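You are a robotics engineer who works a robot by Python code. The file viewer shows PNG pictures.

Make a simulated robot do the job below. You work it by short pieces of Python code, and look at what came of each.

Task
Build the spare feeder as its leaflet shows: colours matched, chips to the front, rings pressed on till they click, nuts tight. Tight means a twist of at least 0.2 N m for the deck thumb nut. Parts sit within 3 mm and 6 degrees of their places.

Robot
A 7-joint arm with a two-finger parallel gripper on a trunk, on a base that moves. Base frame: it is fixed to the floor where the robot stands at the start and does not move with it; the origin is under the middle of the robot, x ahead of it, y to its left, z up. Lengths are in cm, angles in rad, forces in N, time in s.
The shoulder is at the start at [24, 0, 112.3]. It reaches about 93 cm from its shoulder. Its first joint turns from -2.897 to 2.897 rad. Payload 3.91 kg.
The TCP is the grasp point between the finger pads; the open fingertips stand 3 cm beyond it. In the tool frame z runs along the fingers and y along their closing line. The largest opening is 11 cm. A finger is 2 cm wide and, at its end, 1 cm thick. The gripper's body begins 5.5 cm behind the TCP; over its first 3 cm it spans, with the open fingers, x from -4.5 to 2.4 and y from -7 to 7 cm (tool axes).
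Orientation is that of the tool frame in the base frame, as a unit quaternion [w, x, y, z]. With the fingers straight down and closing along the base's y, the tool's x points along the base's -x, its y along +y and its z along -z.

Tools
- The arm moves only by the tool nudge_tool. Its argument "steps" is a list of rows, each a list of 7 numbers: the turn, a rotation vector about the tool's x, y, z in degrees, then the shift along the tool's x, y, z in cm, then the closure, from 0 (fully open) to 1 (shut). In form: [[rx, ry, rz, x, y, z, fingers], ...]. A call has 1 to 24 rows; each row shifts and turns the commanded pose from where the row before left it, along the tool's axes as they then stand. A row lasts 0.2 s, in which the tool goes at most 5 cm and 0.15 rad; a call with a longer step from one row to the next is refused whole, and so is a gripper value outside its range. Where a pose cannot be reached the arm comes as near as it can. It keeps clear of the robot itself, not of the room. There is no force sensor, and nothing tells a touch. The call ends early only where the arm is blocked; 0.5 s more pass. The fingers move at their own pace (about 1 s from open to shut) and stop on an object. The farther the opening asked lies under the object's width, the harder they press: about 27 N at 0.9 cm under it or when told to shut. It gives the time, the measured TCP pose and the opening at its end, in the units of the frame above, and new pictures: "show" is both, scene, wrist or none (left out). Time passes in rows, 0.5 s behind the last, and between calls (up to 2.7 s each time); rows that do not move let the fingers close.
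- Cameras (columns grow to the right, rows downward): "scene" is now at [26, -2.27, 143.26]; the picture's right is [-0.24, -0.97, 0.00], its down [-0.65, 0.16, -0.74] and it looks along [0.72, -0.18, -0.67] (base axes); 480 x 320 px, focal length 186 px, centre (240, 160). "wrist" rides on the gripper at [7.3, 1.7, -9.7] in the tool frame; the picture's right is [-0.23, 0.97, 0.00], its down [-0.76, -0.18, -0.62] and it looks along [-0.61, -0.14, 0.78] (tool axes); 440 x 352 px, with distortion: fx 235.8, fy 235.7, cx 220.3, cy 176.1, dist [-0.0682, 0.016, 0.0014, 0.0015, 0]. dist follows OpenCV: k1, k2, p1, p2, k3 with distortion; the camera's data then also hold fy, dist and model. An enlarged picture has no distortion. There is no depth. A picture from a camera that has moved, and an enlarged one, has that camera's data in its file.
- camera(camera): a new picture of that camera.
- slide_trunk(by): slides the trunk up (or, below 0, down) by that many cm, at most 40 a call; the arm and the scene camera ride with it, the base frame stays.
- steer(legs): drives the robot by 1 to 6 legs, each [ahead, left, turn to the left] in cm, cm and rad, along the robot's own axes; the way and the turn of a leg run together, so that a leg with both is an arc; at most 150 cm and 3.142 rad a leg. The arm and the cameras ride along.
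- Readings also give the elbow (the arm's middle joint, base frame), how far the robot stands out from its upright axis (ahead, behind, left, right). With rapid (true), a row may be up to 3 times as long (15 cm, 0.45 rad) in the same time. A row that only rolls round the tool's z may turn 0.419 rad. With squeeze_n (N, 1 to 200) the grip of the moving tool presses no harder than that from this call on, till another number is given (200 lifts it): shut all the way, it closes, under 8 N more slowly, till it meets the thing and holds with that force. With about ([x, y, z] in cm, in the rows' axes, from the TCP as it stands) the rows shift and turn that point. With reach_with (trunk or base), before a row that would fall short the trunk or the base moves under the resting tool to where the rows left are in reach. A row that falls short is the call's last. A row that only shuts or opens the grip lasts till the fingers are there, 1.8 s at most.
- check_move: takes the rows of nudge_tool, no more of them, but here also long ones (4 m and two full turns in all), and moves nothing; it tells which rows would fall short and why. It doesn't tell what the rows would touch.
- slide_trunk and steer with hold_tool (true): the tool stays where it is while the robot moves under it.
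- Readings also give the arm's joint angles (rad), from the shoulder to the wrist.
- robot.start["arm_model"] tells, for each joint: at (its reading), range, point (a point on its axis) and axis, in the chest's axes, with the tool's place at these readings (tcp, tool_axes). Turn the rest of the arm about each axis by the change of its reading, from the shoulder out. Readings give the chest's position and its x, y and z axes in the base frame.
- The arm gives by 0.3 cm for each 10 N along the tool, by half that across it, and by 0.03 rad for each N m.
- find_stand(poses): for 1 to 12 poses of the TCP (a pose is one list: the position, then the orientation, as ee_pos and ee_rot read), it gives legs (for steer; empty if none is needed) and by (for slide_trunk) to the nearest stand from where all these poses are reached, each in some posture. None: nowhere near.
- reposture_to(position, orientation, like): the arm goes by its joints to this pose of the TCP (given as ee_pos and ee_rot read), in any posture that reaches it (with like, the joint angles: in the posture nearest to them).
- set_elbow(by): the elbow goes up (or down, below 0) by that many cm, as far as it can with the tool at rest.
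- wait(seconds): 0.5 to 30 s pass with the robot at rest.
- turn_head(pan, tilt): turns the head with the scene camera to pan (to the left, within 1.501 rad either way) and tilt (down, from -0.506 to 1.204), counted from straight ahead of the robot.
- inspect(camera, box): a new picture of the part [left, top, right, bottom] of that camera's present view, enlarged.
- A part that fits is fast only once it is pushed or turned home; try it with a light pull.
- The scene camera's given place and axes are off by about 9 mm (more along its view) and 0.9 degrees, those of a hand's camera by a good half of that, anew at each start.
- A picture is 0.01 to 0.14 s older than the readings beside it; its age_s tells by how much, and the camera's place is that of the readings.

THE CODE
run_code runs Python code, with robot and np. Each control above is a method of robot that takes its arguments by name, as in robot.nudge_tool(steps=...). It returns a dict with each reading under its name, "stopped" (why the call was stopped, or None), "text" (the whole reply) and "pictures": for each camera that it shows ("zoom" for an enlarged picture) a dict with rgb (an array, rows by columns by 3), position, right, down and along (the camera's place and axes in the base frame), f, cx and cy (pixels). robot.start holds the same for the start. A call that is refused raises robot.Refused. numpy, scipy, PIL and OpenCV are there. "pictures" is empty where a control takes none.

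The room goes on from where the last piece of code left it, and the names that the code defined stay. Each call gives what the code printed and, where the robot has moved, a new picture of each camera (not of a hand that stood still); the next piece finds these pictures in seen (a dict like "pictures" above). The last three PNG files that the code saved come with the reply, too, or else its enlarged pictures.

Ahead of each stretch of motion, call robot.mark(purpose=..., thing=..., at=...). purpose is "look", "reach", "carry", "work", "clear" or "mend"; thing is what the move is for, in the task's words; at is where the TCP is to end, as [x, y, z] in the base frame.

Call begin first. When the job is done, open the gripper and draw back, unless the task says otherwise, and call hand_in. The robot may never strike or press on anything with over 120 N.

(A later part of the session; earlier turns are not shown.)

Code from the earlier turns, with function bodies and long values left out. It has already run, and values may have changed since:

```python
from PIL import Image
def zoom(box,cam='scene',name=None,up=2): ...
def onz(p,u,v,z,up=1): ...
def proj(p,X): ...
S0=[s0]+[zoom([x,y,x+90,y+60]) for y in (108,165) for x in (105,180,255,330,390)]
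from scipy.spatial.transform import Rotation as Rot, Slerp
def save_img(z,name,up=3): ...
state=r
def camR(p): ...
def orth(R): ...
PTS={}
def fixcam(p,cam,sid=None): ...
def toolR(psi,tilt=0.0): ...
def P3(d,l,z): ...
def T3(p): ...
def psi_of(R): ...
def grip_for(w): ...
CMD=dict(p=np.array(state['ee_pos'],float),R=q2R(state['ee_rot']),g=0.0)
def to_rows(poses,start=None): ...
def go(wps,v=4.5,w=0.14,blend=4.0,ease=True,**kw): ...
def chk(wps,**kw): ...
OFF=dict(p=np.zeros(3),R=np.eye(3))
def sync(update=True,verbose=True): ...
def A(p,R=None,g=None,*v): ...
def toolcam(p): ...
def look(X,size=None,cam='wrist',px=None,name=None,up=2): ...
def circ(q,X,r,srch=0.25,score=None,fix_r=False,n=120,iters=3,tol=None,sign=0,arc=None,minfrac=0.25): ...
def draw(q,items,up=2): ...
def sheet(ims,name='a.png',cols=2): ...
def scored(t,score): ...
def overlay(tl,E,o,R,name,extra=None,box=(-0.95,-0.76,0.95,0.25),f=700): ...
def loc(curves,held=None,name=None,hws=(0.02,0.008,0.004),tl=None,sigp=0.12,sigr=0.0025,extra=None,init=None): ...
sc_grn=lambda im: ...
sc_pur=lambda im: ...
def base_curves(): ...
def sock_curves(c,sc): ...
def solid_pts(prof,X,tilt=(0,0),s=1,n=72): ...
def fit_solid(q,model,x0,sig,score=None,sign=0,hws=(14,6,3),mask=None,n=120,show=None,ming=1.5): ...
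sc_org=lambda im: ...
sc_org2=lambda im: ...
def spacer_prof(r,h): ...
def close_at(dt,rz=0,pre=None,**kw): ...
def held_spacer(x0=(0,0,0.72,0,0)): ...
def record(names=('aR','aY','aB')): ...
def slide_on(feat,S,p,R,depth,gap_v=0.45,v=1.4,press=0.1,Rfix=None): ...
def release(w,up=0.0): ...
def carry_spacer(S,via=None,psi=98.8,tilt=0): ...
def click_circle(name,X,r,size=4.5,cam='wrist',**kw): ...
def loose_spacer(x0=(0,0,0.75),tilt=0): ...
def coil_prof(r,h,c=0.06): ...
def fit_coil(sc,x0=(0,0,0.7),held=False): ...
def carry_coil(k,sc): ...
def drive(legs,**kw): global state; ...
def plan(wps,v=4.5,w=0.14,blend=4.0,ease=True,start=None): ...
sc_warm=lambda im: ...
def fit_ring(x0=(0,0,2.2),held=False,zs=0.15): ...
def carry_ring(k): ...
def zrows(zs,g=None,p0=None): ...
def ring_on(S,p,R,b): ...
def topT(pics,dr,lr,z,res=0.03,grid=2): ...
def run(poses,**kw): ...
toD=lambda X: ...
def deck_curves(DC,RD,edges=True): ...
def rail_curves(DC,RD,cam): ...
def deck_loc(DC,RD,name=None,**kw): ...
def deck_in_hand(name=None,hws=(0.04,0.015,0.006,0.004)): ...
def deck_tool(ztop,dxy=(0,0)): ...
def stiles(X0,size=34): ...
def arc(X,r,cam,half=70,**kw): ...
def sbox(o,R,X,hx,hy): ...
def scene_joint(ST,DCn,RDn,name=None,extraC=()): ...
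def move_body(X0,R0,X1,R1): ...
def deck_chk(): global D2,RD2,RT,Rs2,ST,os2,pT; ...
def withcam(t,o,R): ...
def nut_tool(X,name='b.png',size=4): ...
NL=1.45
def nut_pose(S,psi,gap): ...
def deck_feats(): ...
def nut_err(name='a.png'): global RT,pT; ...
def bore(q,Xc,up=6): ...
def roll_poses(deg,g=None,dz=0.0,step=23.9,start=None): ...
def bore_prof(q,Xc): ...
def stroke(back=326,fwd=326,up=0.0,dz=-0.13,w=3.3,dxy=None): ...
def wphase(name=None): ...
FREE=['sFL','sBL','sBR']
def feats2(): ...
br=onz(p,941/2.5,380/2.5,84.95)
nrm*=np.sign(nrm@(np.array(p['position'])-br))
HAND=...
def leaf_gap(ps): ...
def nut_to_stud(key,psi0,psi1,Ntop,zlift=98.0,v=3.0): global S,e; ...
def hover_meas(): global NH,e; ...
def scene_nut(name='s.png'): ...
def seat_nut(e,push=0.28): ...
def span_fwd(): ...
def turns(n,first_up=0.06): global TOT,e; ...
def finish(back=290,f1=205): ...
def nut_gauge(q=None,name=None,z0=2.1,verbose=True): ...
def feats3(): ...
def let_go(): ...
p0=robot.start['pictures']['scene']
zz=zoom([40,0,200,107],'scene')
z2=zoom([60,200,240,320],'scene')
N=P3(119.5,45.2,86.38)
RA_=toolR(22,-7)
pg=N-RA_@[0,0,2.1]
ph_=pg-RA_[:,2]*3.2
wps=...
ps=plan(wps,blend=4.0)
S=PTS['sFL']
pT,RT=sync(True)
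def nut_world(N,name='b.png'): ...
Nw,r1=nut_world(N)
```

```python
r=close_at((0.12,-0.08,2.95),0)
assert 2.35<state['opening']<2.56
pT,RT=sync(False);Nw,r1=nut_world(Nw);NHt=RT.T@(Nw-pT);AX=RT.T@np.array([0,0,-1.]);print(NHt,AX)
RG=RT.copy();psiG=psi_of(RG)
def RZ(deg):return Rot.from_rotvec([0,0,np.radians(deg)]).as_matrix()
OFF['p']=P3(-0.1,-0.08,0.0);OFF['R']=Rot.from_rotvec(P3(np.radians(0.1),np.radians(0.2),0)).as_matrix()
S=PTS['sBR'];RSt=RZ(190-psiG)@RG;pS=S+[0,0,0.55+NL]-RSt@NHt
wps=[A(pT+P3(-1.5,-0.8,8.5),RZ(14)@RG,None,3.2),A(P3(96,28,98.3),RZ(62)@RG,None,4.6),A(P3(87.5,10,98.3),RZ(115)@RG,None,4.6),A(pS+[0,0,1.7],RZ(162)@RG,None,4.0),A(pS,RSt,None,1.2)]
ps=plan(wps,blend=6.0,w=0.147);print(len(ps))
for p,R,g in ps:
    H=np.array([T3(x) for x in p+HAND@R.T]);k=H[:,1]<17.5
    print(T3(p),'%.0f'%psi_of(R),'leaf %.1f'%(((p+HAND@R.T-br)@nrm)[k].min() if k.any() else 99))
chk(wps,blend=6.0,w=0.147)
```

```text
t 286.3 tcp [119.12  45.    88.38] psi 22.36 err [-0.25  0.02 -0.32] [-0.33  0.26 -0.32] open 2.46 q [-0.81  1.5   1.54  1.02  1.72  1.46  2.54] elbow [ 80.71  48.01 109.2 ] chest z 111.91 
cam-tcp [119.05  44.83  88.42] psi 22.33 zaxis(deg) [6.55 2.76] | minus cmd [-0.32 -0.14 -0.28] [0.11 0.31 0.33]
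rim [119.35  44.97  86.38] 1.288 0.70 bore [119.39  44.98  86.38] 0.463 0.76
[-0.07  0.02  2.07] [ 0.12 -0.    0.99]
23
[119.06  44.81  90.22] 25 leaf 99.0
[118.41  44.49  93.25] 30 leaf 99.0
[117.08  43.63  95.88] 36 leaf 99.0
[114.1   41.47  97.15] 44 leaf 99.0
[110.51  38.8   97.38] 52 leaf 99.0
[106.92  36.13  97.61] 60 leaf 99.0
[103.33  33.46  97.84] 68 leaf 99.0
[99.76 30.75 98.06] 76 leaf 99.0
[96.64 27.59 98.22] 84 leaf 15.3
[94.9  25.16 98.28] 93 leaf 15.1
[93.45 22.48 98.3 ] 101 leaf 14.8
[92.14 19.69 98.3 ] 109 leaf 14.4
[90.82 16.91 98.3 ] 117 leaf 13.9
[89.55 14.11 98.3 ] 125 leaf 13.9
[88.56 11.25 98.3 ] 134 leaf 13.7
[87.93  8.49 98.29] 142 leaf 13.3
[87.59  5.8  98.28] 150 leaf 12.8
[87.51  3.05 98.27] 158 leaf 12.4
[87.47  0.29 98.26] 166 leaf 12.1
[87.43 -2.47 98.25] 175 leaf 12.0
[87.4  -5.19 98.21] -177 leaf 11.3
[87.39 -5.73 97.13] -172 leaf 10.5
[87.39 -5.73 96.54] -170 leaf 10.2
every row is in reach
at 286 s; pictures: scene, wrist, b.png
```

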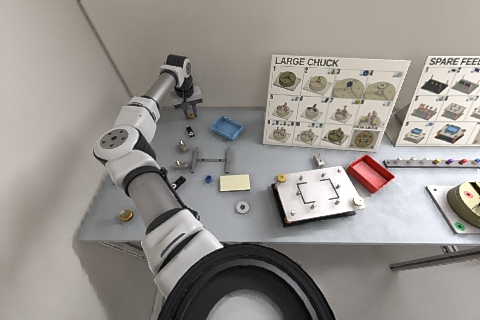

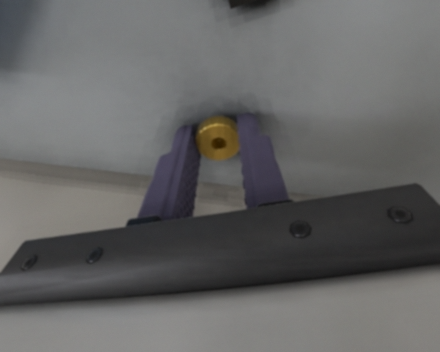

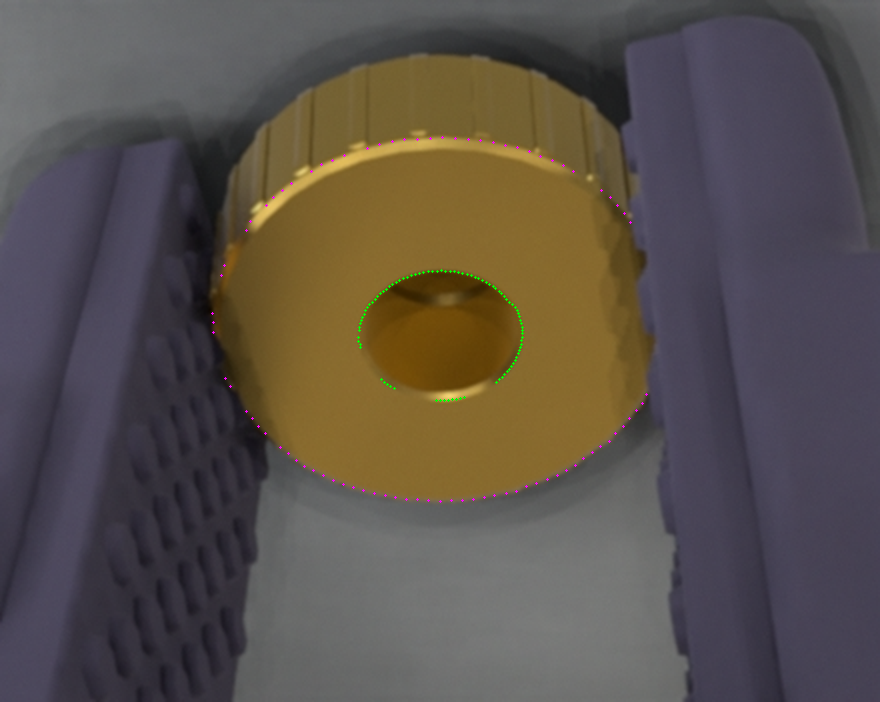

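```python
robot.mark(purpose='carry',thing='deck thumb nut',at=[float(x) for x in pS-[0,0,1.1]])
FREE.remove('sBR')
r=go(wps,blend=6.0,w=0.147)
pT,RT=loc(feats3(),name='a.png')
def nut_tilted(name='b.png'):
    q=toolcam(look(pT+RT@NHt,4,'wrist'));Rn=np.stack([np.cross([0,1,0],AX),[0,1,0],AX],1);Rn=orth(Rn)
    qq=withcam(q,Rn.T@(q['position']-NHt),Rn.T@camR(q))
    X1,r1,e1,f1=circ(qq,[0,0,0],1.27,srch=0.2);Xc,rc,e,fr=circ(qq,X1,0.45,srch=0.08);print(X1,r1,f1,Xc,rc,fr)
    th=np.linspace(0,2*np.pi,48);DD=np.stack([np.cos(th),np.sin(th),0*th],1)
    Image.fromarray(draw(qq,[(e,(0,255,0)),(e1,(255,0,255)),(proj(qq,X1+[0,0,0.9]+1.29*DD)[0],(0,0,255)),(proj(q,(np.r_[S[:2],91.33]+0.4*DD-pT)@RT)[0],(255,0,0))],2)).save(name);return NHt+Rn@((X1+Xc)/2)
NH2=nut_tilted();e=pT+RT@(NH2+AX*NL)-S;print('nut-stud',T3(e),'axis',np.degrees(T3(RT@AX)[:2]))
```

```text
t 291.4 tcp [87.39 -5.68 96.45] psi -169.48 err [-0.    0.05 -0.09] [-0.06 -0.28 -0.52] open 2.46 q [-0.28  1.86  1.65  1.93  1.2   1.38 -1.77] elbow [ 87.94  30.49 122.07] chest z 112.02 
loc: tcp [87.34 -5.66 96.46] psi -169.54 z [-6.96 -1.45] | -cmd [-0.05  0.07 -0.08] [0.   0.18 0.46] | n 230 inl 229 med 0.0003 dx [-0.07 -0.13 -0.12] [ 0.1  -0.05 -0.01]
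[-0.01 -0.01  0.  ] 1.2541816196382167 0.9083333333333333 [-0.01 -0.01  0.  ] 0.46031692380871214 1.0
nut-stud [0.04 0.15 0.47] axis [ 0.02 -0.09]
at 291 s; pictures: scene, wrist, a.png, b.png
```

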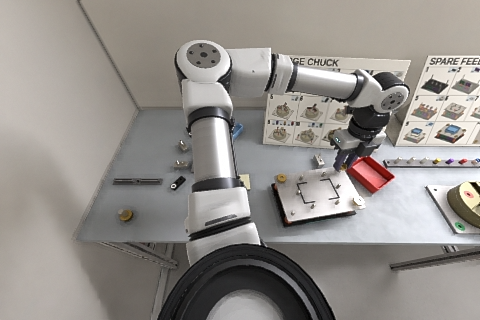

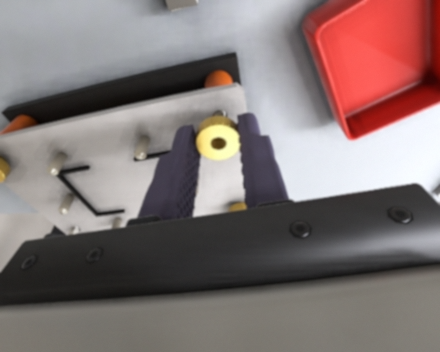

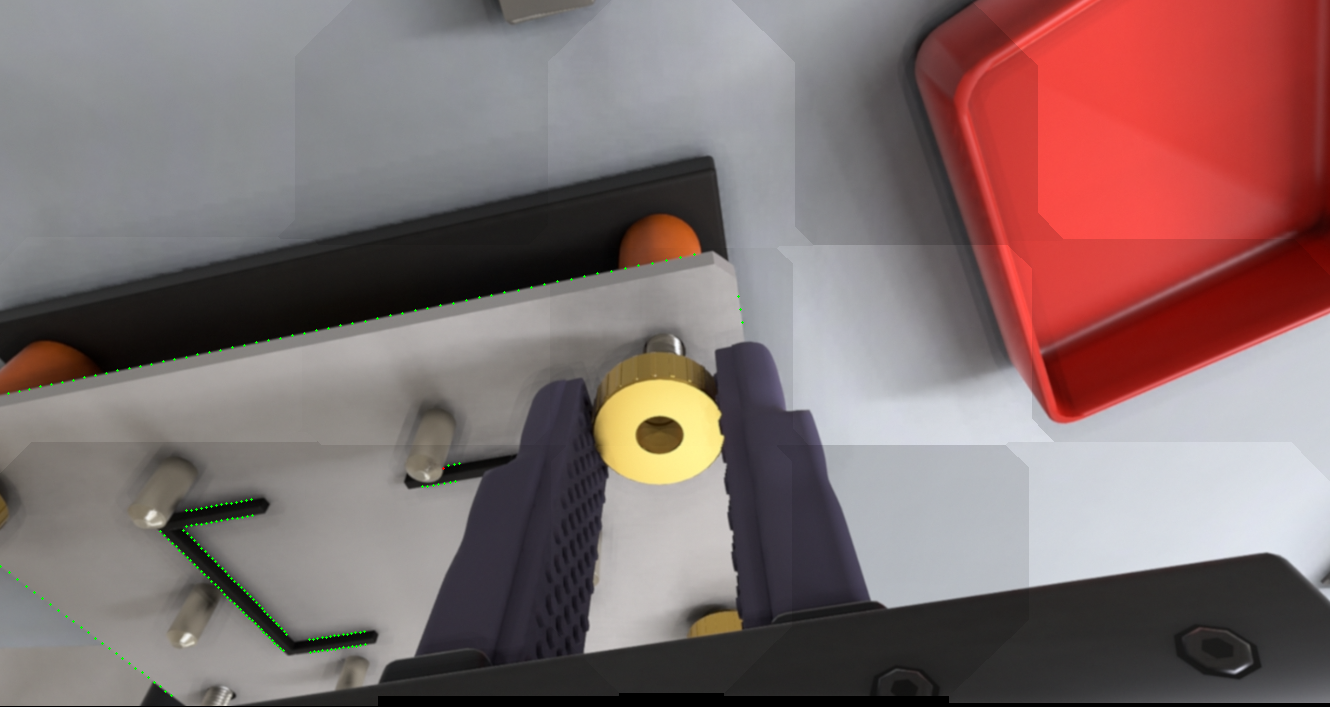

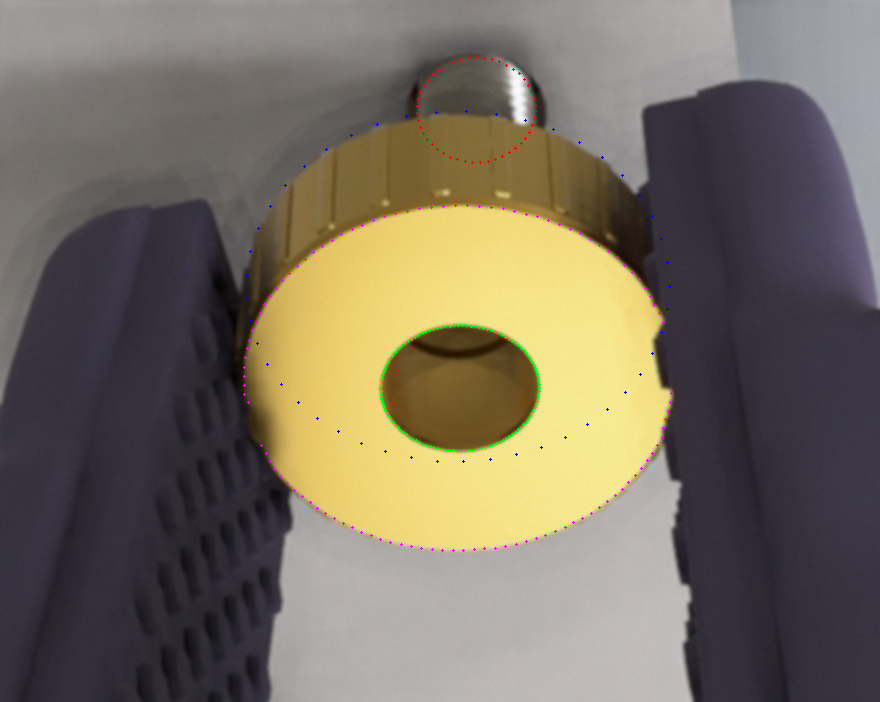

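```python
p0=CMD['p']-e
run([(p0+[0,0,z],CMD['R'],1.0) for z in(0.15,-0.1,-0.45,-0.75)])
pT,RT=loc(feats3(),name='a.png');NH2=nut_tilted();e=pT+RT@(NH2+AX*NL)-S;print('nut-stud',T3(e))
assert e[2]<-0.45
Ntop=pT+RT@NH2;print(T3(Ntop))
```

```text
t 292.4 tcp [87.37 -5.87 95.23] psi -169.59 err [ 0.02  0.01 -0.09] [-0.04 -0.17 -0.4 ] open 2.45 q [-0.27  1.84  1.67  1.93  1.22  1.36 -1.78] elbow [ 88.17  30.35 121.3 ] chest z 112.02 
loc: tcp [87.31 -5.8  95.25] psi -169.61 z [-6.96 -1.36] | -cmd [-0.04  0.07 -0.07] [0.08 0.18 0.39] | n 204 inl 199 med 0.0004 dx [ 0.05 -0.02 -0.08] [ 0.03  0.03 -0.07]
[ 0.04 -0.01  0.  ] 1.254462211835838 0.8833333333333333 [ 0.04 -0.01  0.  ] 0.45987110186237334 1.0
nut-stud [ 0.06  0.02 -0.74]
[87.02 -5.86 93.2 ]
at 292 s; pictures: scene, wrist, a.png, b.png
```

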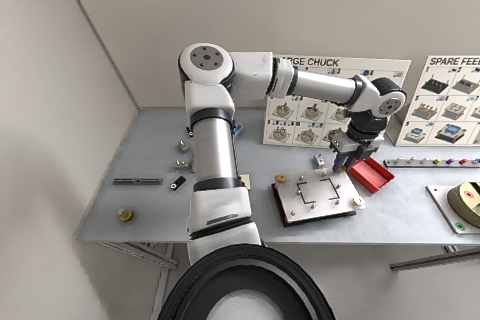

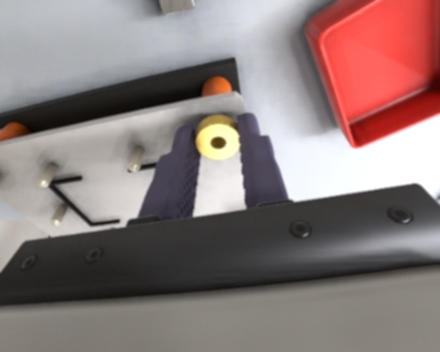

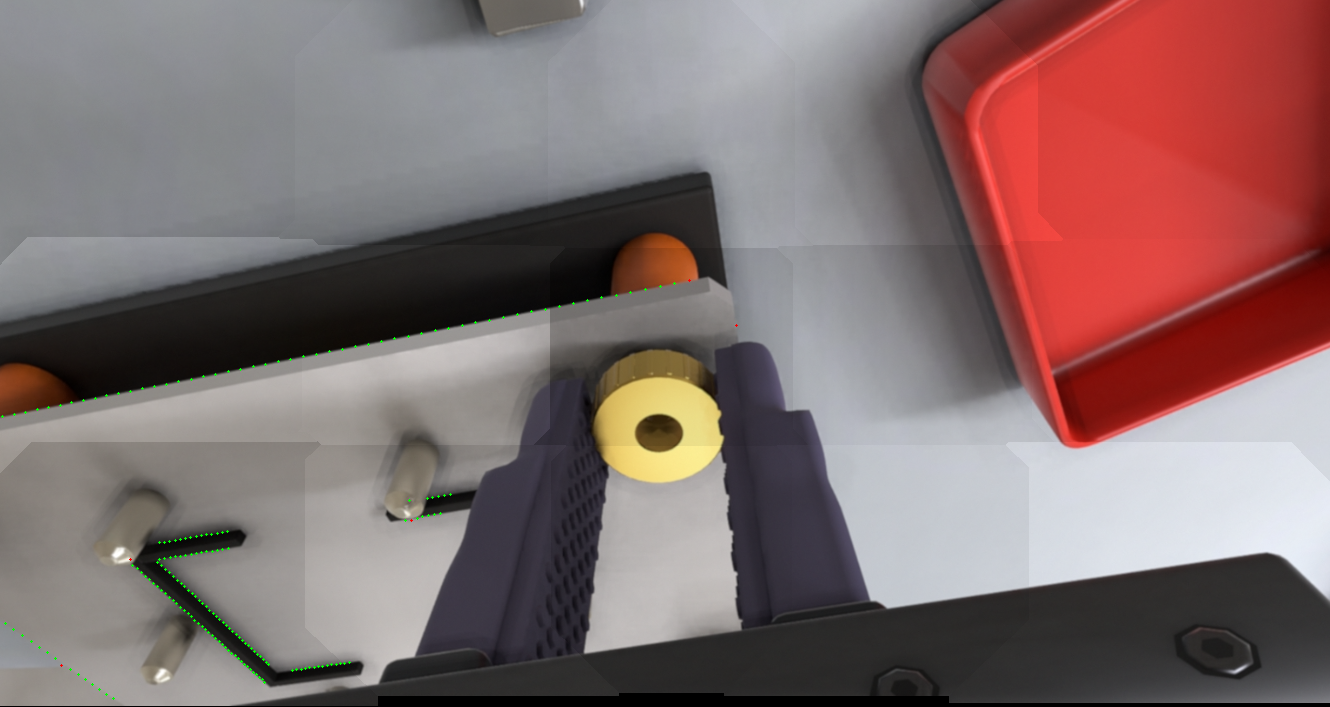

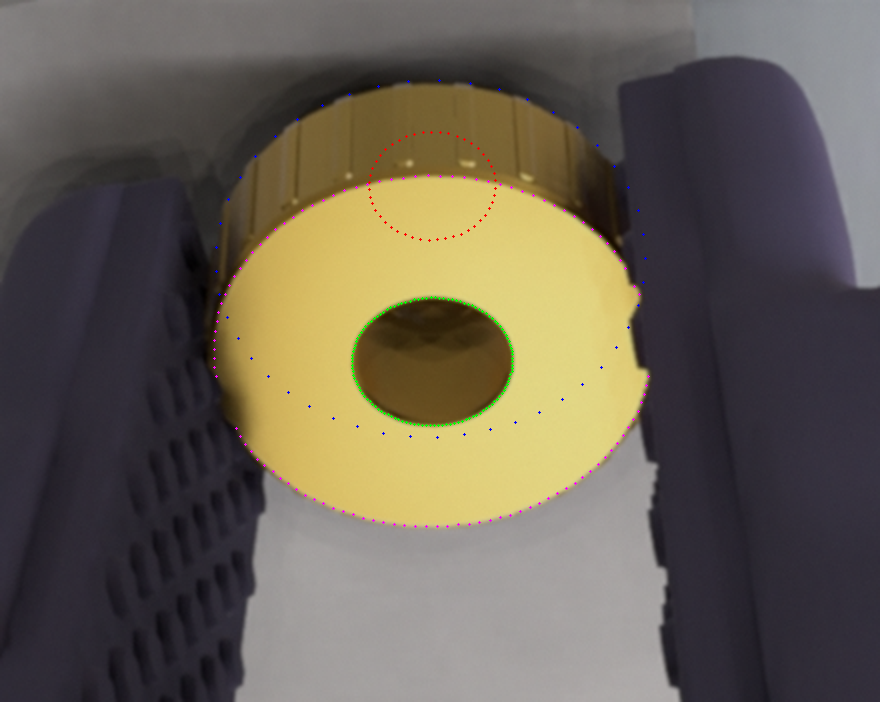

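```python
robot.mark(purpose='work',thing='deck thumb nut',at=[float(x) for x in np.r_[S[:2],94.8]])
OFF['p']=P3(-0.07,0.04,-0.05);OFF['R']=Rot.from_rotvec(P3(np.radians(0.08),np.radians(0.15),0)).as_matrix()
go_=grip_for(3.4);pU,RU,_=A(np.r_[S[:2],93.27+2.1],toolR(193),None)
a=[(CMD['p'],CMD['R'],go_),(pU,RU,go_)];s=dict(p=pU,R=RU,g=go_);b=roll_poses(-56,go_,start=s)
run(a+b+[(b[-1][0],b[-1][1],1.0)])
NH=np.array([0,0,2.1]);nut_gauge();i1=nut_gauge.img;e=nut_err(None)
TOT=span_fwd();s=dict(p=CMD['p']+[0,0,-0.27],R=CMD['R'],g=1.0)
run([(s['p'],s['R'],1.0)]+roll_poses(TOT,start=s))
nut_gauge();sheet([i1,nut_gauge.img],'b.png');e=nut_err(None);print(TOT)
```

```text
t 295.2 tcp [87.04 -5.96 95.14] psi -110.84 err [-0.   -0.04 -0.28] [-0.09  0.03 -0.16] open 2.44 q [-0.25  1.93  1.71  1.99  1.3   1.31 -2.89] elbow [ 87.48  29.33 124.  ] chest z 111.87 
nut in hand [ 0.03 -0.01] r 0.466 tip depth 0.74 rib phase 4.1 (51)
loc: tcp [86.95 -5.96 95.18] psi -110.84 z [ 0.23 -0.2 ] | -cmd [-0.09 -0.03 -0.24] [-0.12 -0.08  0.16] | n 163 inl 113 med 0.0005 dx [ 0.09 -0.07 -0.06] [-0.01  0.   -0.01]
nut-stud [-0.   -0.09 -0.87]
t 298.9 tcp [87.05 -5.95 95.02] psi -79.45 err [ 0.01 -0.02 -0.13] [ 0.06  0.19 -0.43] open 2.44 q [-0.26  1.64  1.5   1.98  1.48  1.61  2.8 ] elbow [ 89.46  30.   114.07] chest z 111.46 
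nut in hand [-0.01 -0.02] r 0.465 tip depth 0.70 rib phase 0.9 (40)
loc: tcp [86.98 -5.98 95.  ] psi -79.45 z [ 0.11 -0.01] | -cmd [-0.06 -0.05 -0.15] [0.07 0.04 0.43] | n 184 inl 108 med 0.0009 dx [ 0.12 -0.    0.04] [-0.03  0.03  0.  ]
nut-stud [ 0.02 -0.09 -1.05]
328.87777440509257
at 299 s; pictures: scene, wrist, b.png
```

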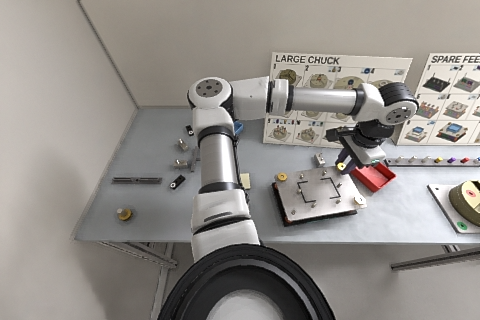

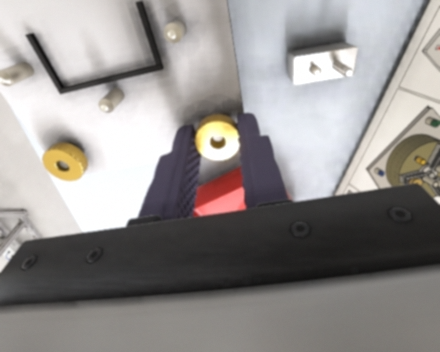

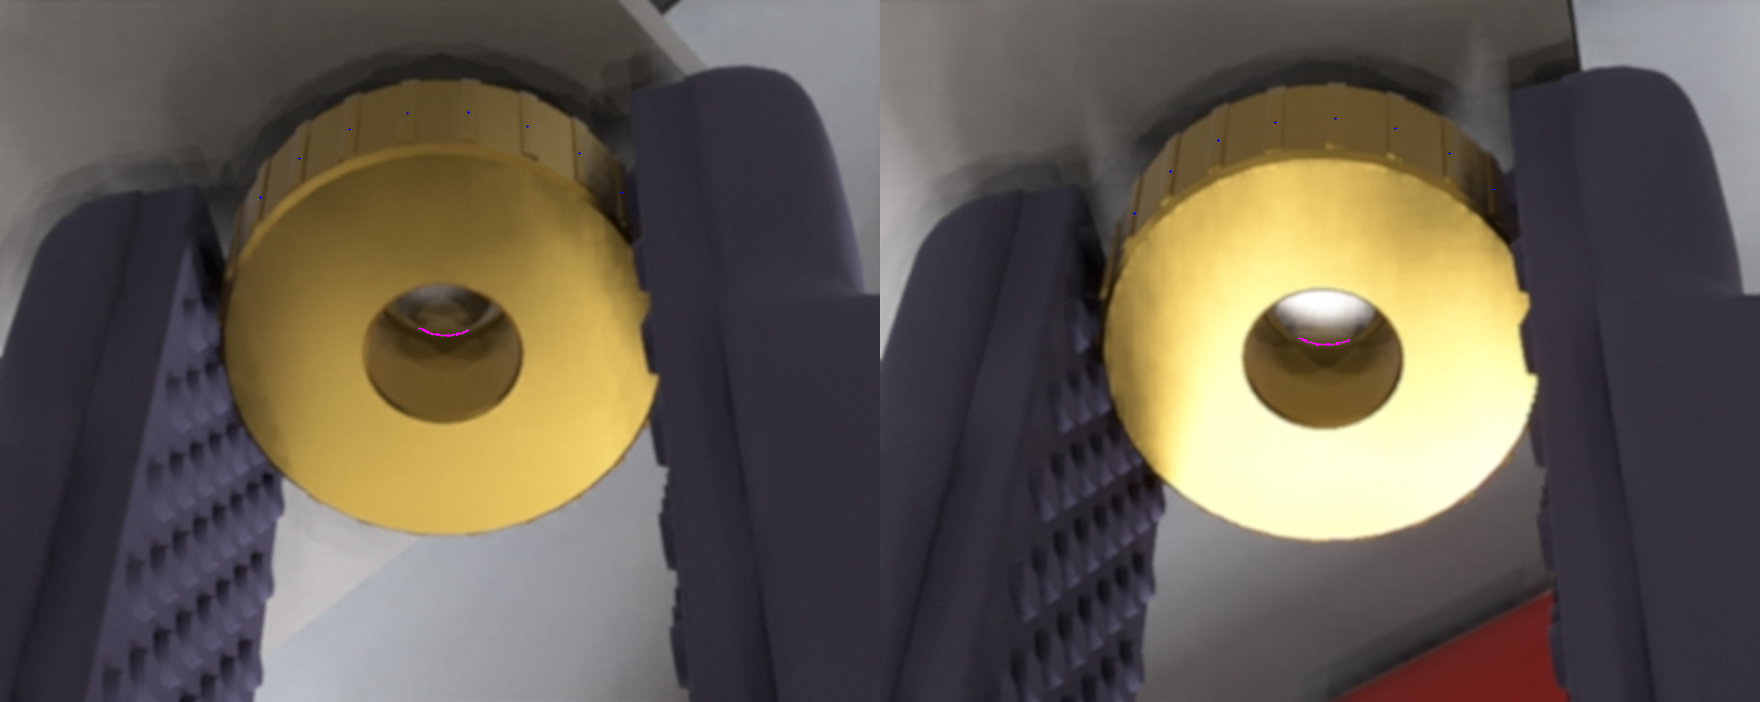

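```python
dep=turns(3,first_up=0.36)
```

```text
t 303.6 tcp [86.93 -6.08 95.35] psi -114.22 err [-0.11 -0.16 -0.16] [ 0.11 -0.14 -0.33] open 2.47 q [-0.25  1.94  1.7   1.99  1.28  1.32 -2.82] elbow [ 87.15  29.54 123.61] chest z 111.49 
t 307.1 tcp [87.1  -6.16 95.29] psi -79.28 err [ 0.06 -0.24 -0.09] [ 0.04  0.03 -0.36] open 2.42 q [-0.26  1.62  1.48  1.98  1.49  1.63  2.79] elbow [ 89.47  29.82 113.27] chest z 111.24 
nut in hand [0.19 0.03] r 0.452 tip depth 0.53 rib phase 12.5 (34)
loc: tcp [87.03 -5.98 95.29] psi -79.24 z [0.16 0.09] | -cmd [-0.01 -0.06 -0.09] [ 0.17 -0.01  0.41] | n 186 inl 126 med 0.0008 dx [ 0.06 -0.19 -0.  ] [ 0.03 -0.    0.02]
nut-stud [ 0.07 -0.09 -0.76]
total 653.9740273623216
t 311.6 tcp [86.95 -6.02 95.22] psi -114.22 err [-0.09 -0.1  -0.17] [-0.04 -0.08 -0.39] open 2.45 q [-0.25  1.94  1.69  1.99  1.28  1.32 -2.83] elbow [ 87.18  29.37 123.55] chest z 111.28 
t 315.0 tcp [87.09 -6.15 95.14] psi -79.69 err [ 0.06 -0.22 -0.11] [ 0.06  0.19 -0.13] open 2.44 q [-0.25  1.59  1.49  1.99  1.52  1.64  2.8 ] elbow [ 89.69  29.91 113.33] chest z 112.01 
nut in hand [0.18 0.02] r 0.454 tip depth 0.39 rib phase 8.2 (43)
loc: tcp [86.99 -6.02 95.03] psi -79.67 z [0.14 0.11] | -cmd [-0.05 -0.1  -0.22] [0.19 0.01 0.15] | n 186 inl 102 med 0.0006 dx [ 0.07 -0.11 -0.02] [ 0.01 -0.01  0.02]
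nut-stud [ 0.03 -0.13 -1.02]
total 979.1848718785769
t 320.0 tcp [86.98 -5.99 94.95] psi -114.22 err [-0.06 -0.06 -0.31] [-0.04 -0.08 -0.27] open 2.47 q [-0.26  1.8   1.64  1.99  1.39  1.42 -2.86] elbow [ 88.4   29.93 120.25] chest z 112.22 
t 323.5 tcp [87.12 -6.04 94.87] psi -81.65 err [ 0.08 -0.12 -0.26] [ 0.05  0.03 -0.07] open 2.47 q [-0.26  1.6   1.5   1.99  1.52  1.62  2.83] elbow [ 89.4   30.23 113.22] chest z 112.17 
nut in hand [0.13 0.01] r 0.456 tip depth 0.24 rib phase 4.7 (35)
loc: tcp [86.98 -5.99 94.88] psi -81.60 z [ 0.08 -0.18] | -cmd [-0.06 -0.07 -0.25] [-0.1   0.07  0.11] | n 167 inl 91 med 0.0008 dx [ 0.07 -0.06 -0.06] [-0.    0.   -0.02]
nut-stud [ 0.02 -0.12 -1.17]
total 1306.4010686777901
at 323 s; pictures: scene, wrist, b.png
```

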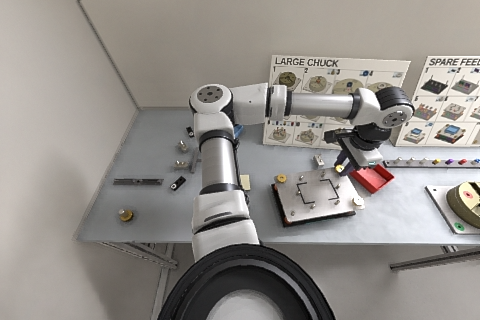

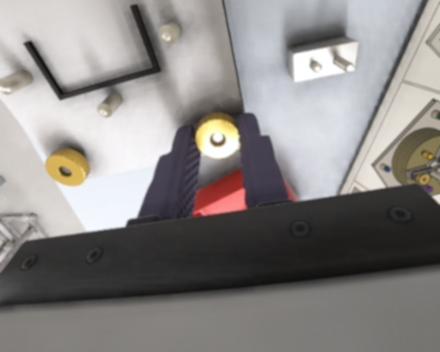

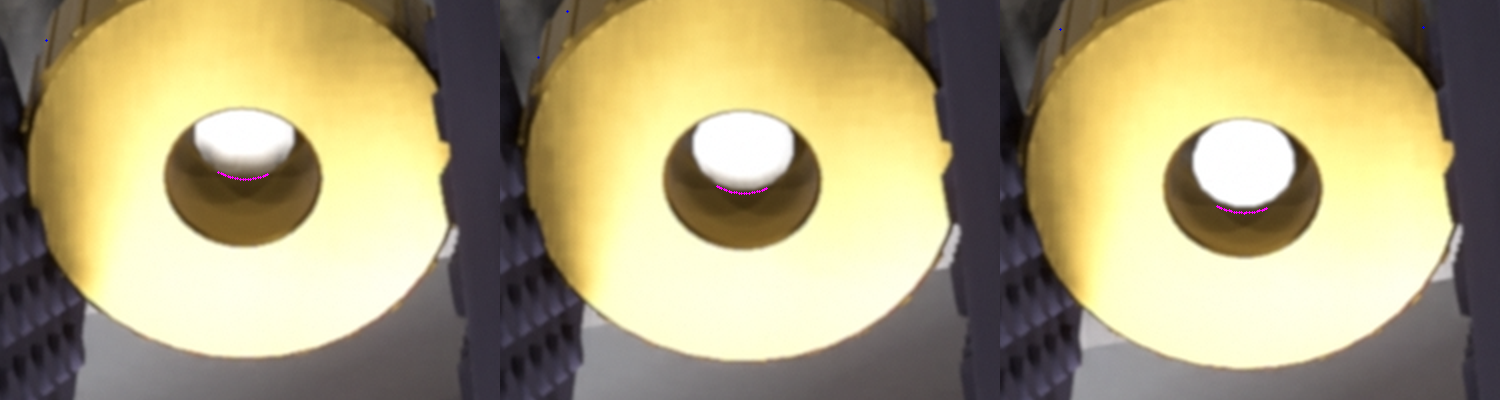

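```python
finish(back=310,f1=185)
e=nut_err(None)
```

```text
t 328.0 tcp [87.03 -5.96 94.95] psi -131.49 err [-0.01 -0.03 -0.21] [-0.06 -0.09 -0.22] open 2.4 q [-0.26  1.78  1.62  1.99  1.4   1.44 -2.56] elbow [ 88.51  30.05 119.6 ] chest z 112.03 
t 330.3 tcp [87.02 -5.96 94.9 ] psi 43.59 err [-0.02 -0.04 -0.21] [-0.27  0.03 -0.3 ] open 2.41 q [-0.26  1.65  1.53  1.99  1.48  1.57  0.65] elbow [ 89.26  29.85 114.79] chest z 112.05 
nut in hand [-0.07  0.02] r 0.430 tip depth 0.23 rib phase 0.5 (64)
   world rib phase 1.8 psi 43.65 cmd 43.29 open 2.41
t 331.4 tcp [87.02 -5.91 94.91] psi 6.49 err [-0.01  0.02 -0.2 ] [-0.21  0.16 -0.7 ] open 2.45 q [-0.26  1.64  1.52  1.99  1.49  1.59  1.3 ] elbow [ 89.02  29.95 114.69] chest z 112.05 
nut in hand [-0.06  0.02] r 0.456 tip depth 0.24 rib phase 9.6 (43)
   world rib phase 3.1 psi 6.55 cmd 5.79 open 2.45
nut followed by 1.2679324152268059
loc: tcp [86.96 -5.93 94.82] psi 6.56 z [0.04 0.33] | -cmd [-0.08 -0.01 -0.28] [0.4  0.11 0.77] | n 135 inl 95 med 0.0003 dx [ 0.02  0.01 -0.06] [0.   0.01 0.  ]
nut-stud [-0.01 -0.03 -1.22]
at 331 s; pictures: scene, wrist, b.png
```

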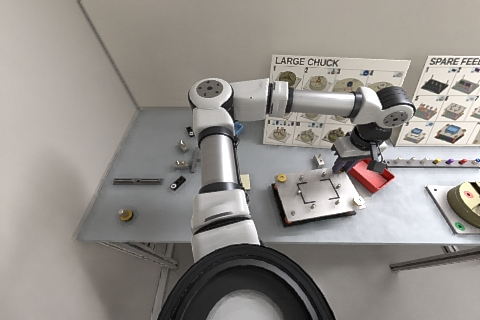

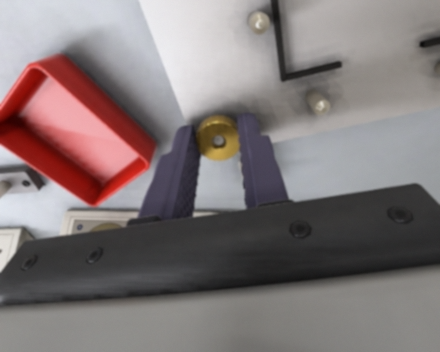

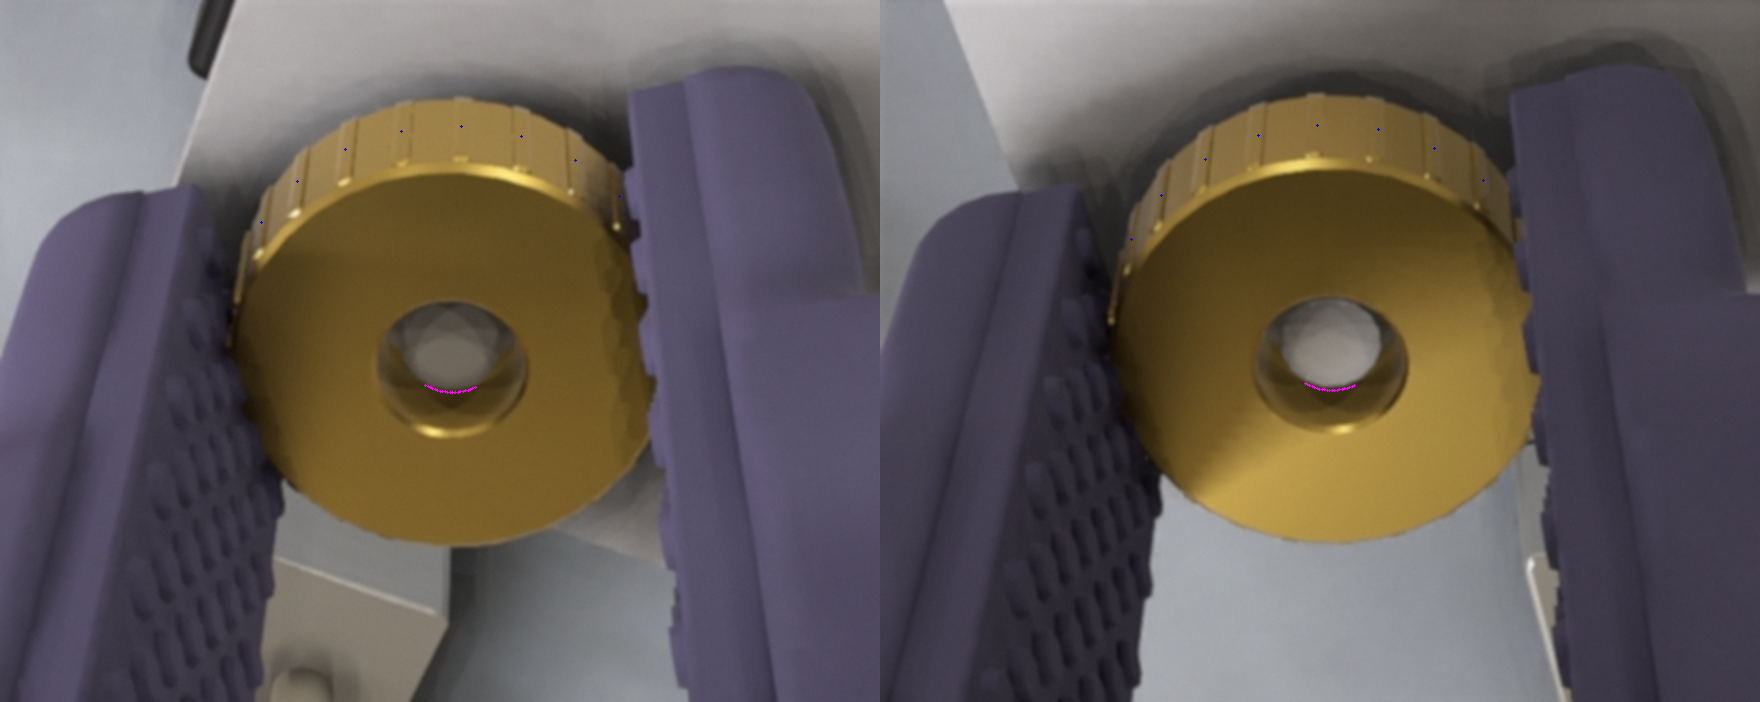

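```python
qA=state['joint angles'];let_go();print(qA,state['joint angles'])
```

```text
loc: tcp [86.96 -5.93 94.82] psi 6.56 z [0.04 0.33] | -cmd [-0.08 -0.01 -0.28] [0.4  0.11 0.77] | n 135 inl 95 med 0.0003 dx [ 0.02  0.01 -0.06] [0.   0.01 0.  ]
t 332.1 tcp [87.02 -5.94 94.92] psi 5.80 err [-0.02 -0.02 -0.19] [-0.21  0.16 -0.01] open 4.17 q [-0.26  1.64  1.52  1.99  1.49  1.59  1.31] elbow [ 89.02  29.95 114.69] chest z 112.05 
loc: tcp [86.91 -5.99 94.94] psi 5.93 z [-0.01  0.31] | -cmd [-0.13 -0.07 -0.16] [0.39 0.16 0.14] | n 142 inl 73 med 0.0009 dx [ 0.   -0.02  0.08] [ 0.   -0.01  0.01]
spring back deg 0.63 -> 0.36 N m [-0.05 -0.06  0.12]
nut in hand [-0.05  0.05] r 0.458 tip depth 0.23 rib phase 8.4 (45)
   world rib phase 2.4 psi 5.94 cmd 5.79 open 4.17
[-0.257, 1.637, 1.525, 1.986, 1.491, 1.59, 1.297] [-0.257, 1.637, 1.524, 1.988, 1.491, 1.59, 1.306]
at 332 s; pictures: scene, wrist, a.png
```

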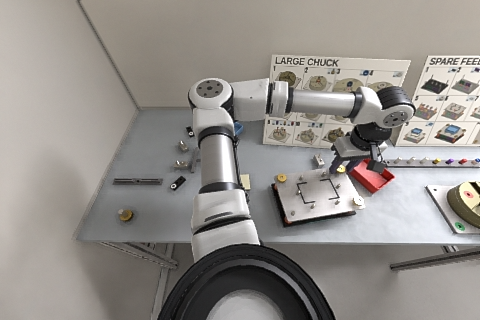

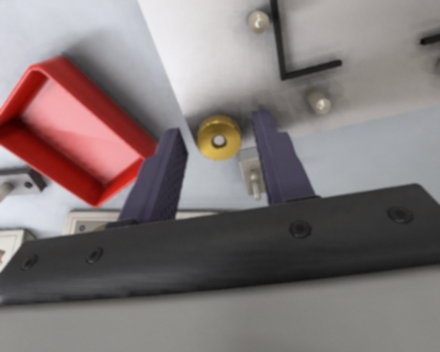

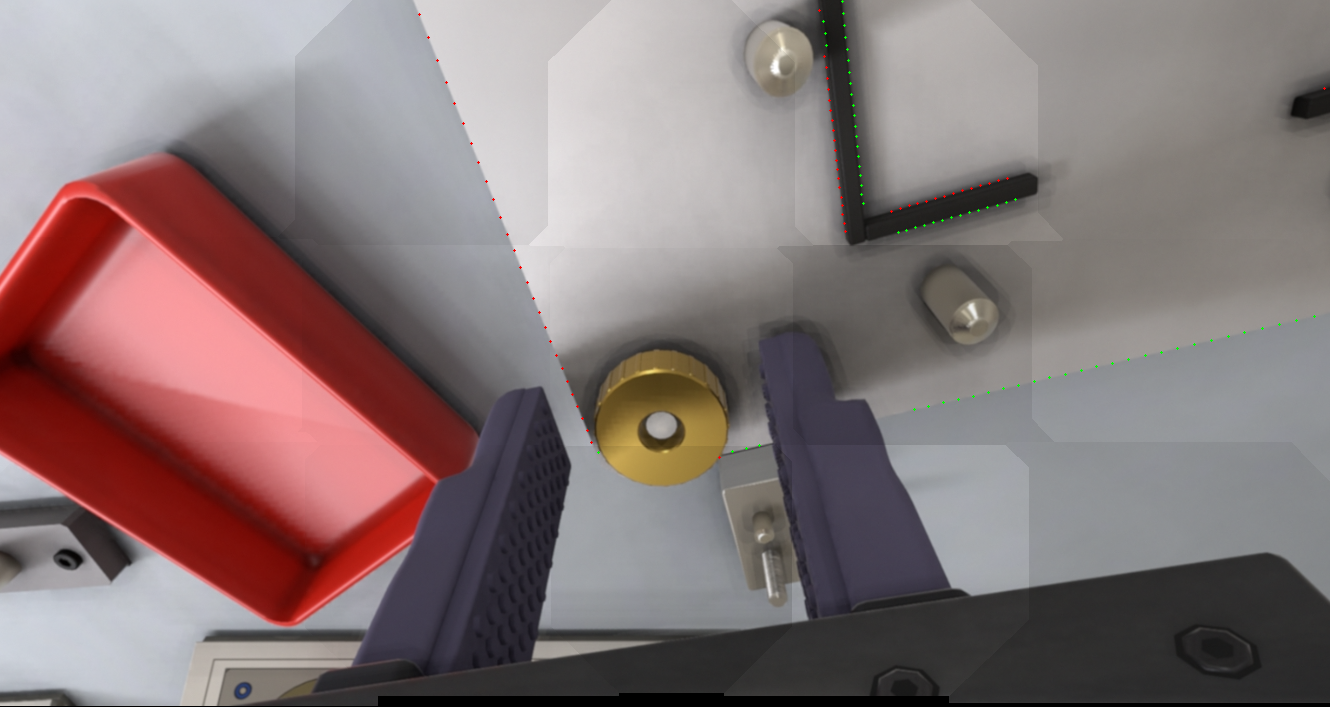

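```python
go([(CMD['p']+[0,0,4.2],RZ(20)@CMD['R'],None,2.2)])
N=PTS['nutD'];print(T3(N))
robot.mark(purpose='reach',thing='deck thumb nut',at=[float(N[0]),float(N[1]),88.5])
r=drive([[0.0,-31.3,0.0]])
sync(False)
z=look(N,26,'scene',name='s.png',up=2)
```

```text
t 333.4 tcp [86.92 -6.02 98.96] psi 25.78 err [-0.12 -0.1  -0.35] [-0.21  0.14  0.  ] open 4.17 q [-0.25  1.69  1.45  1.97  1.41  1.64  0.96] elbow [ 89.19  30.05 116.69] chest z 111.85 
[ 77.11 -61.74  86.29]
base [29.76 -7.26] -0.371 shoulder [53.69 -7.22]
t 336.2 tcp [ 86.72 -37.76  98.97] psi 25.67 err [-0.23 -0.2  -0.34] [-0.21  0.14 -0.15] open 4.17 q [-0.25  1.69  1.45  1.97  1.41  1.64  0.96] elbow [ 89.07  -1.78 116.64] chest z 112.01 
cam-tcp [ 86.69 -37.71  98.97] psi 25.62 zaxis(deg) [-0.01  0.27] | minus cmd [-0.26 -0.15 -0.34] [0.3  0.18 0.1 ]
at 336 s; pictures: scene, wrist, s.png
```

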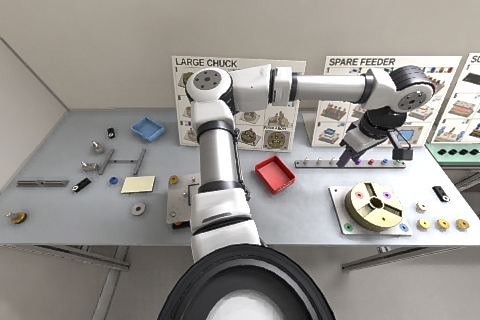

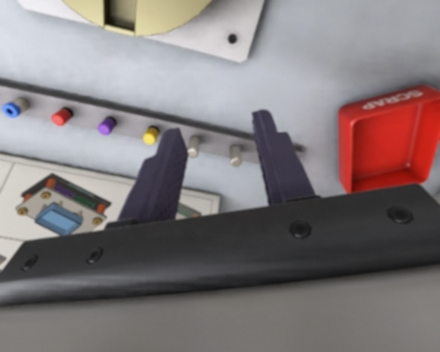

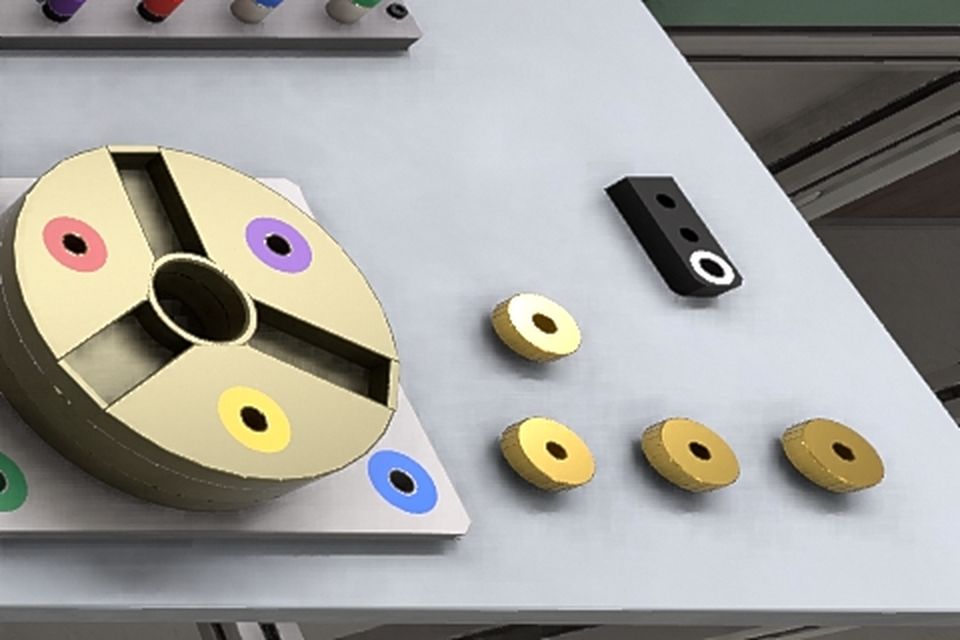

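```python
q=fixcam(z,'scene')
for nm,(u,v),zz in(('nutD',(545,322),86.4),('n1',(556,450),86.3),('n2',(699,450),86.3),('jaw',(712,267),86.2),('jaw2',(625,178),86.2),('chuck',(398,370),90.1),('plate',(468,525),85.8)):print(nm,T3(onz(q,u/2,v/2,zz)))
Nd=onz(q,545/2,322/2,86.4);N=np.r_[((Nd+PTS['nutD'])/2)[:2],86.4]
OFF['p']=P3(-0.26,-0.1,-0.3);OFF['R']=Rot.from_rotvec(P3(np.radians(0.2),np.radians(0.2),0)).as_matrix()
wps=[A(np.r_[N[:2],98.0],toolR(92),None,3.6),A(np.r_[N[:2],91.4],toolR(112),None,3.0)]
ps=plan(wps,blend=3.5,w=0.147);print(len(ps))
for p,R,g in ps:print(T3(p),'%.0f'%psi_of(R))
chk(wps,blend=3.5,w=0.147)
S=PTS['sFL']
chk(wps+[(np.r_[N[:2],88.5],None,None),(np.r_[N[:2],98],None,None),(P3(82.5,-15,98.3),toolR(190),None),(P3(81,0,98.3),toolR(225),None),(nut_pose(S,255,2)[0],toolR(255),None),(nut_pose(S,255,-1.3)[0],toolR(255),None),(nut_pose(S,0,-1.3)[0],toolR(140),None),(nut_pose(S,0,-1.3)[0],toolR(0),None)],v=14,w=0.62)
```

```text
nutD [ 77.05 -61.8   86.4 ]
n1 [ 71.96 -59.28  86.3 ]
n2 [ 71.85 -64.77  86.3 ]
jaw [ 79.37 -70.38  86.2 ]
jaw2 [ 83.57 -69.36  86.2 ]
chuck [ 73.9  -51.48  90.1 ]
plate [ 69.39 -54.79  85.8 ]
12
[ 86.38 -38.98  99.25] 29
[ 85.24 -41.84  99.13] 37
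[ 84.11 -44.69  99.01] 45
[ 82.97 -47.54  98.89] 53
[ 81.84 -50.39  98.77] 61
[ 80.7  -53.24  98.65] 69
[ 79.56 -56.09  98.53] 77
[ 78.43 -58.93  98.4 ] 84
[ 77.63 -60.96  97.45] 92
[ 77.35 -61.65  95.57] 100
[ 77.34 -61.67  93.  ] 108
[ 77.34 -61.67  91.7 ] 112
every row is in reach
would fall short: row 16, 17, 18, 19, 20, 21, 22, 23, 24 (row 16: joint 4 at its end (1 is at the shoulder); short by 7.5 cm and 0.314 rad; the last pose is in reach with the trunk moved by -5.0 cm; with reach_with the robot looks for a place from which the rows are in reach)
at 336 s; pictures: scene, wrist
```

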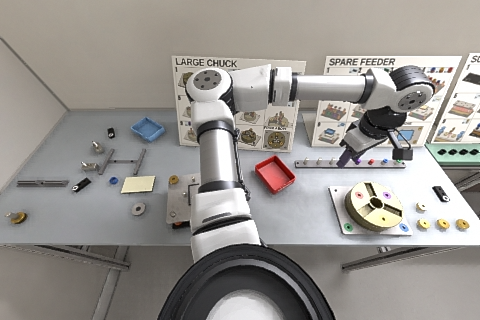

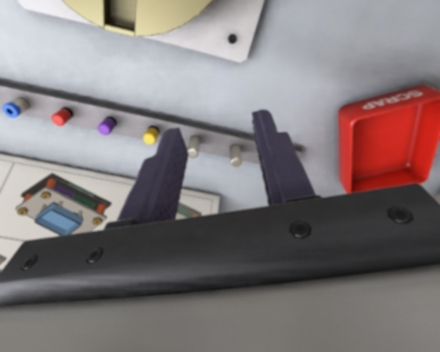

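```python
sh=P3(0,4.0,0)
def chk_raw(wps,v=14,w=0.45):
    ps=plan(wps,v=v,w=w,ease=False);print(len(ps),robot.check_move(steps=to_rows(ps)[:24])['text'])
chk_raw([(P3(83,-15,98.3)+sh,toolR(120),None),(P3(82,0,98.3)+sh,toolR(200),None),(nut_pose(S,240,2)[0]+sh,toolR(240),None),(nut_pose(S,240,-1.3)[0]+sh,toolR(240),None),(nut_pose(S,0,-1.3)[0]+sh,toolR(120),None),(nut_pose(S,0,-1.3)[0]+sh,toolR(0),None)],v=8)
for ps_ in(55,-35,145):
    chk_raw([(P3(90,0,99)+sh,toolR(60),None),(P3(95,30,99)+sh,toolR(60),None),(P3(112,30,97)+sh,toolR(ps_),None),(P3(112,30,88.5)+sh,toolR(ps_),None)],v=8)
```

```text
19 every row is in reach
12 every row is in reach
14 would fall short: row 12, 13, 14 (row 12: joint 7 at its end (1 is at the shoulder); short by 4.4 cm and 0.436 rad; another posture of the arm reaches the last pose; with reach_with the robot looks for a place from which the rows are in reach)
14 every row is in reach
at 336 s; pictures: scene, wrist
```

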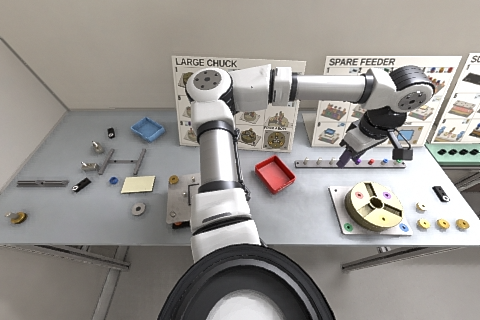

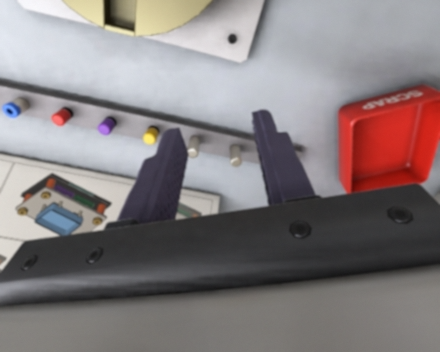

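```python
r=drive([[0.0,-4.0,0.0]])
sync(True)
wps=[A(np.r_[N[:2],98.0],toolR(86),None,3.6),A(np.r_[N[:2],91.4],toolR(106),None,3.0)]
r=go(wps,blend=3.5,w=0.147)
pT,RT=sync(True);Nw,r1=nut_world(N);print(RT.T@(Nw-pT))
```

```text
base [ 29.78 -11.21] -0.369 shoulder [ 53.58 -11.13]
t 337.5 tcp [ 86.74 -41.79  98.99] psi 25.67 err [-0.11 -0.32 -0.32] [-0.21  0.14 -0.15] open 4.17 q [-0.25  1.69  1.45  1.97  1.41  1.64  0.96] elbow [ 89.1   -5.55 116.55] chest z 111.95 
cam-tcp [ 86.64 -41.7   99.07] psi 25.63 zaxis(deg) [0.04 0.12] | minus cmd [-0.21 -0.22 -0.24] [0.14 0.13 0.11]
t 340.2 tcp [ 77.14 -61.84  91.05] psi 106.07 err [-0.15 -0.29 -0.59] [-0.17 -0.41 -0.18] open 4.17 q [ 0.35  1.68  1.69  1.57  1.46  1.46 -0.63] elbow [ 86.01 -27.03 115.17] chest z 111.96 
cam-tcp [ 77.11 -61.73  91.14] psi 106.22 zaxis(deg) [-0.2   0.24] | minus cmd [-0.18 -0.18 -0.5 ] [0.38 0.33 0.33]
rim [ 77.06 -61.9   86.4 ] 1.281 0.70 bore [ 77.05 -61.89  86.4 ] 0.441 0.82
[0.18 0.09 4.74]
at 340 s; pictures: scene, wrist, b.png
```

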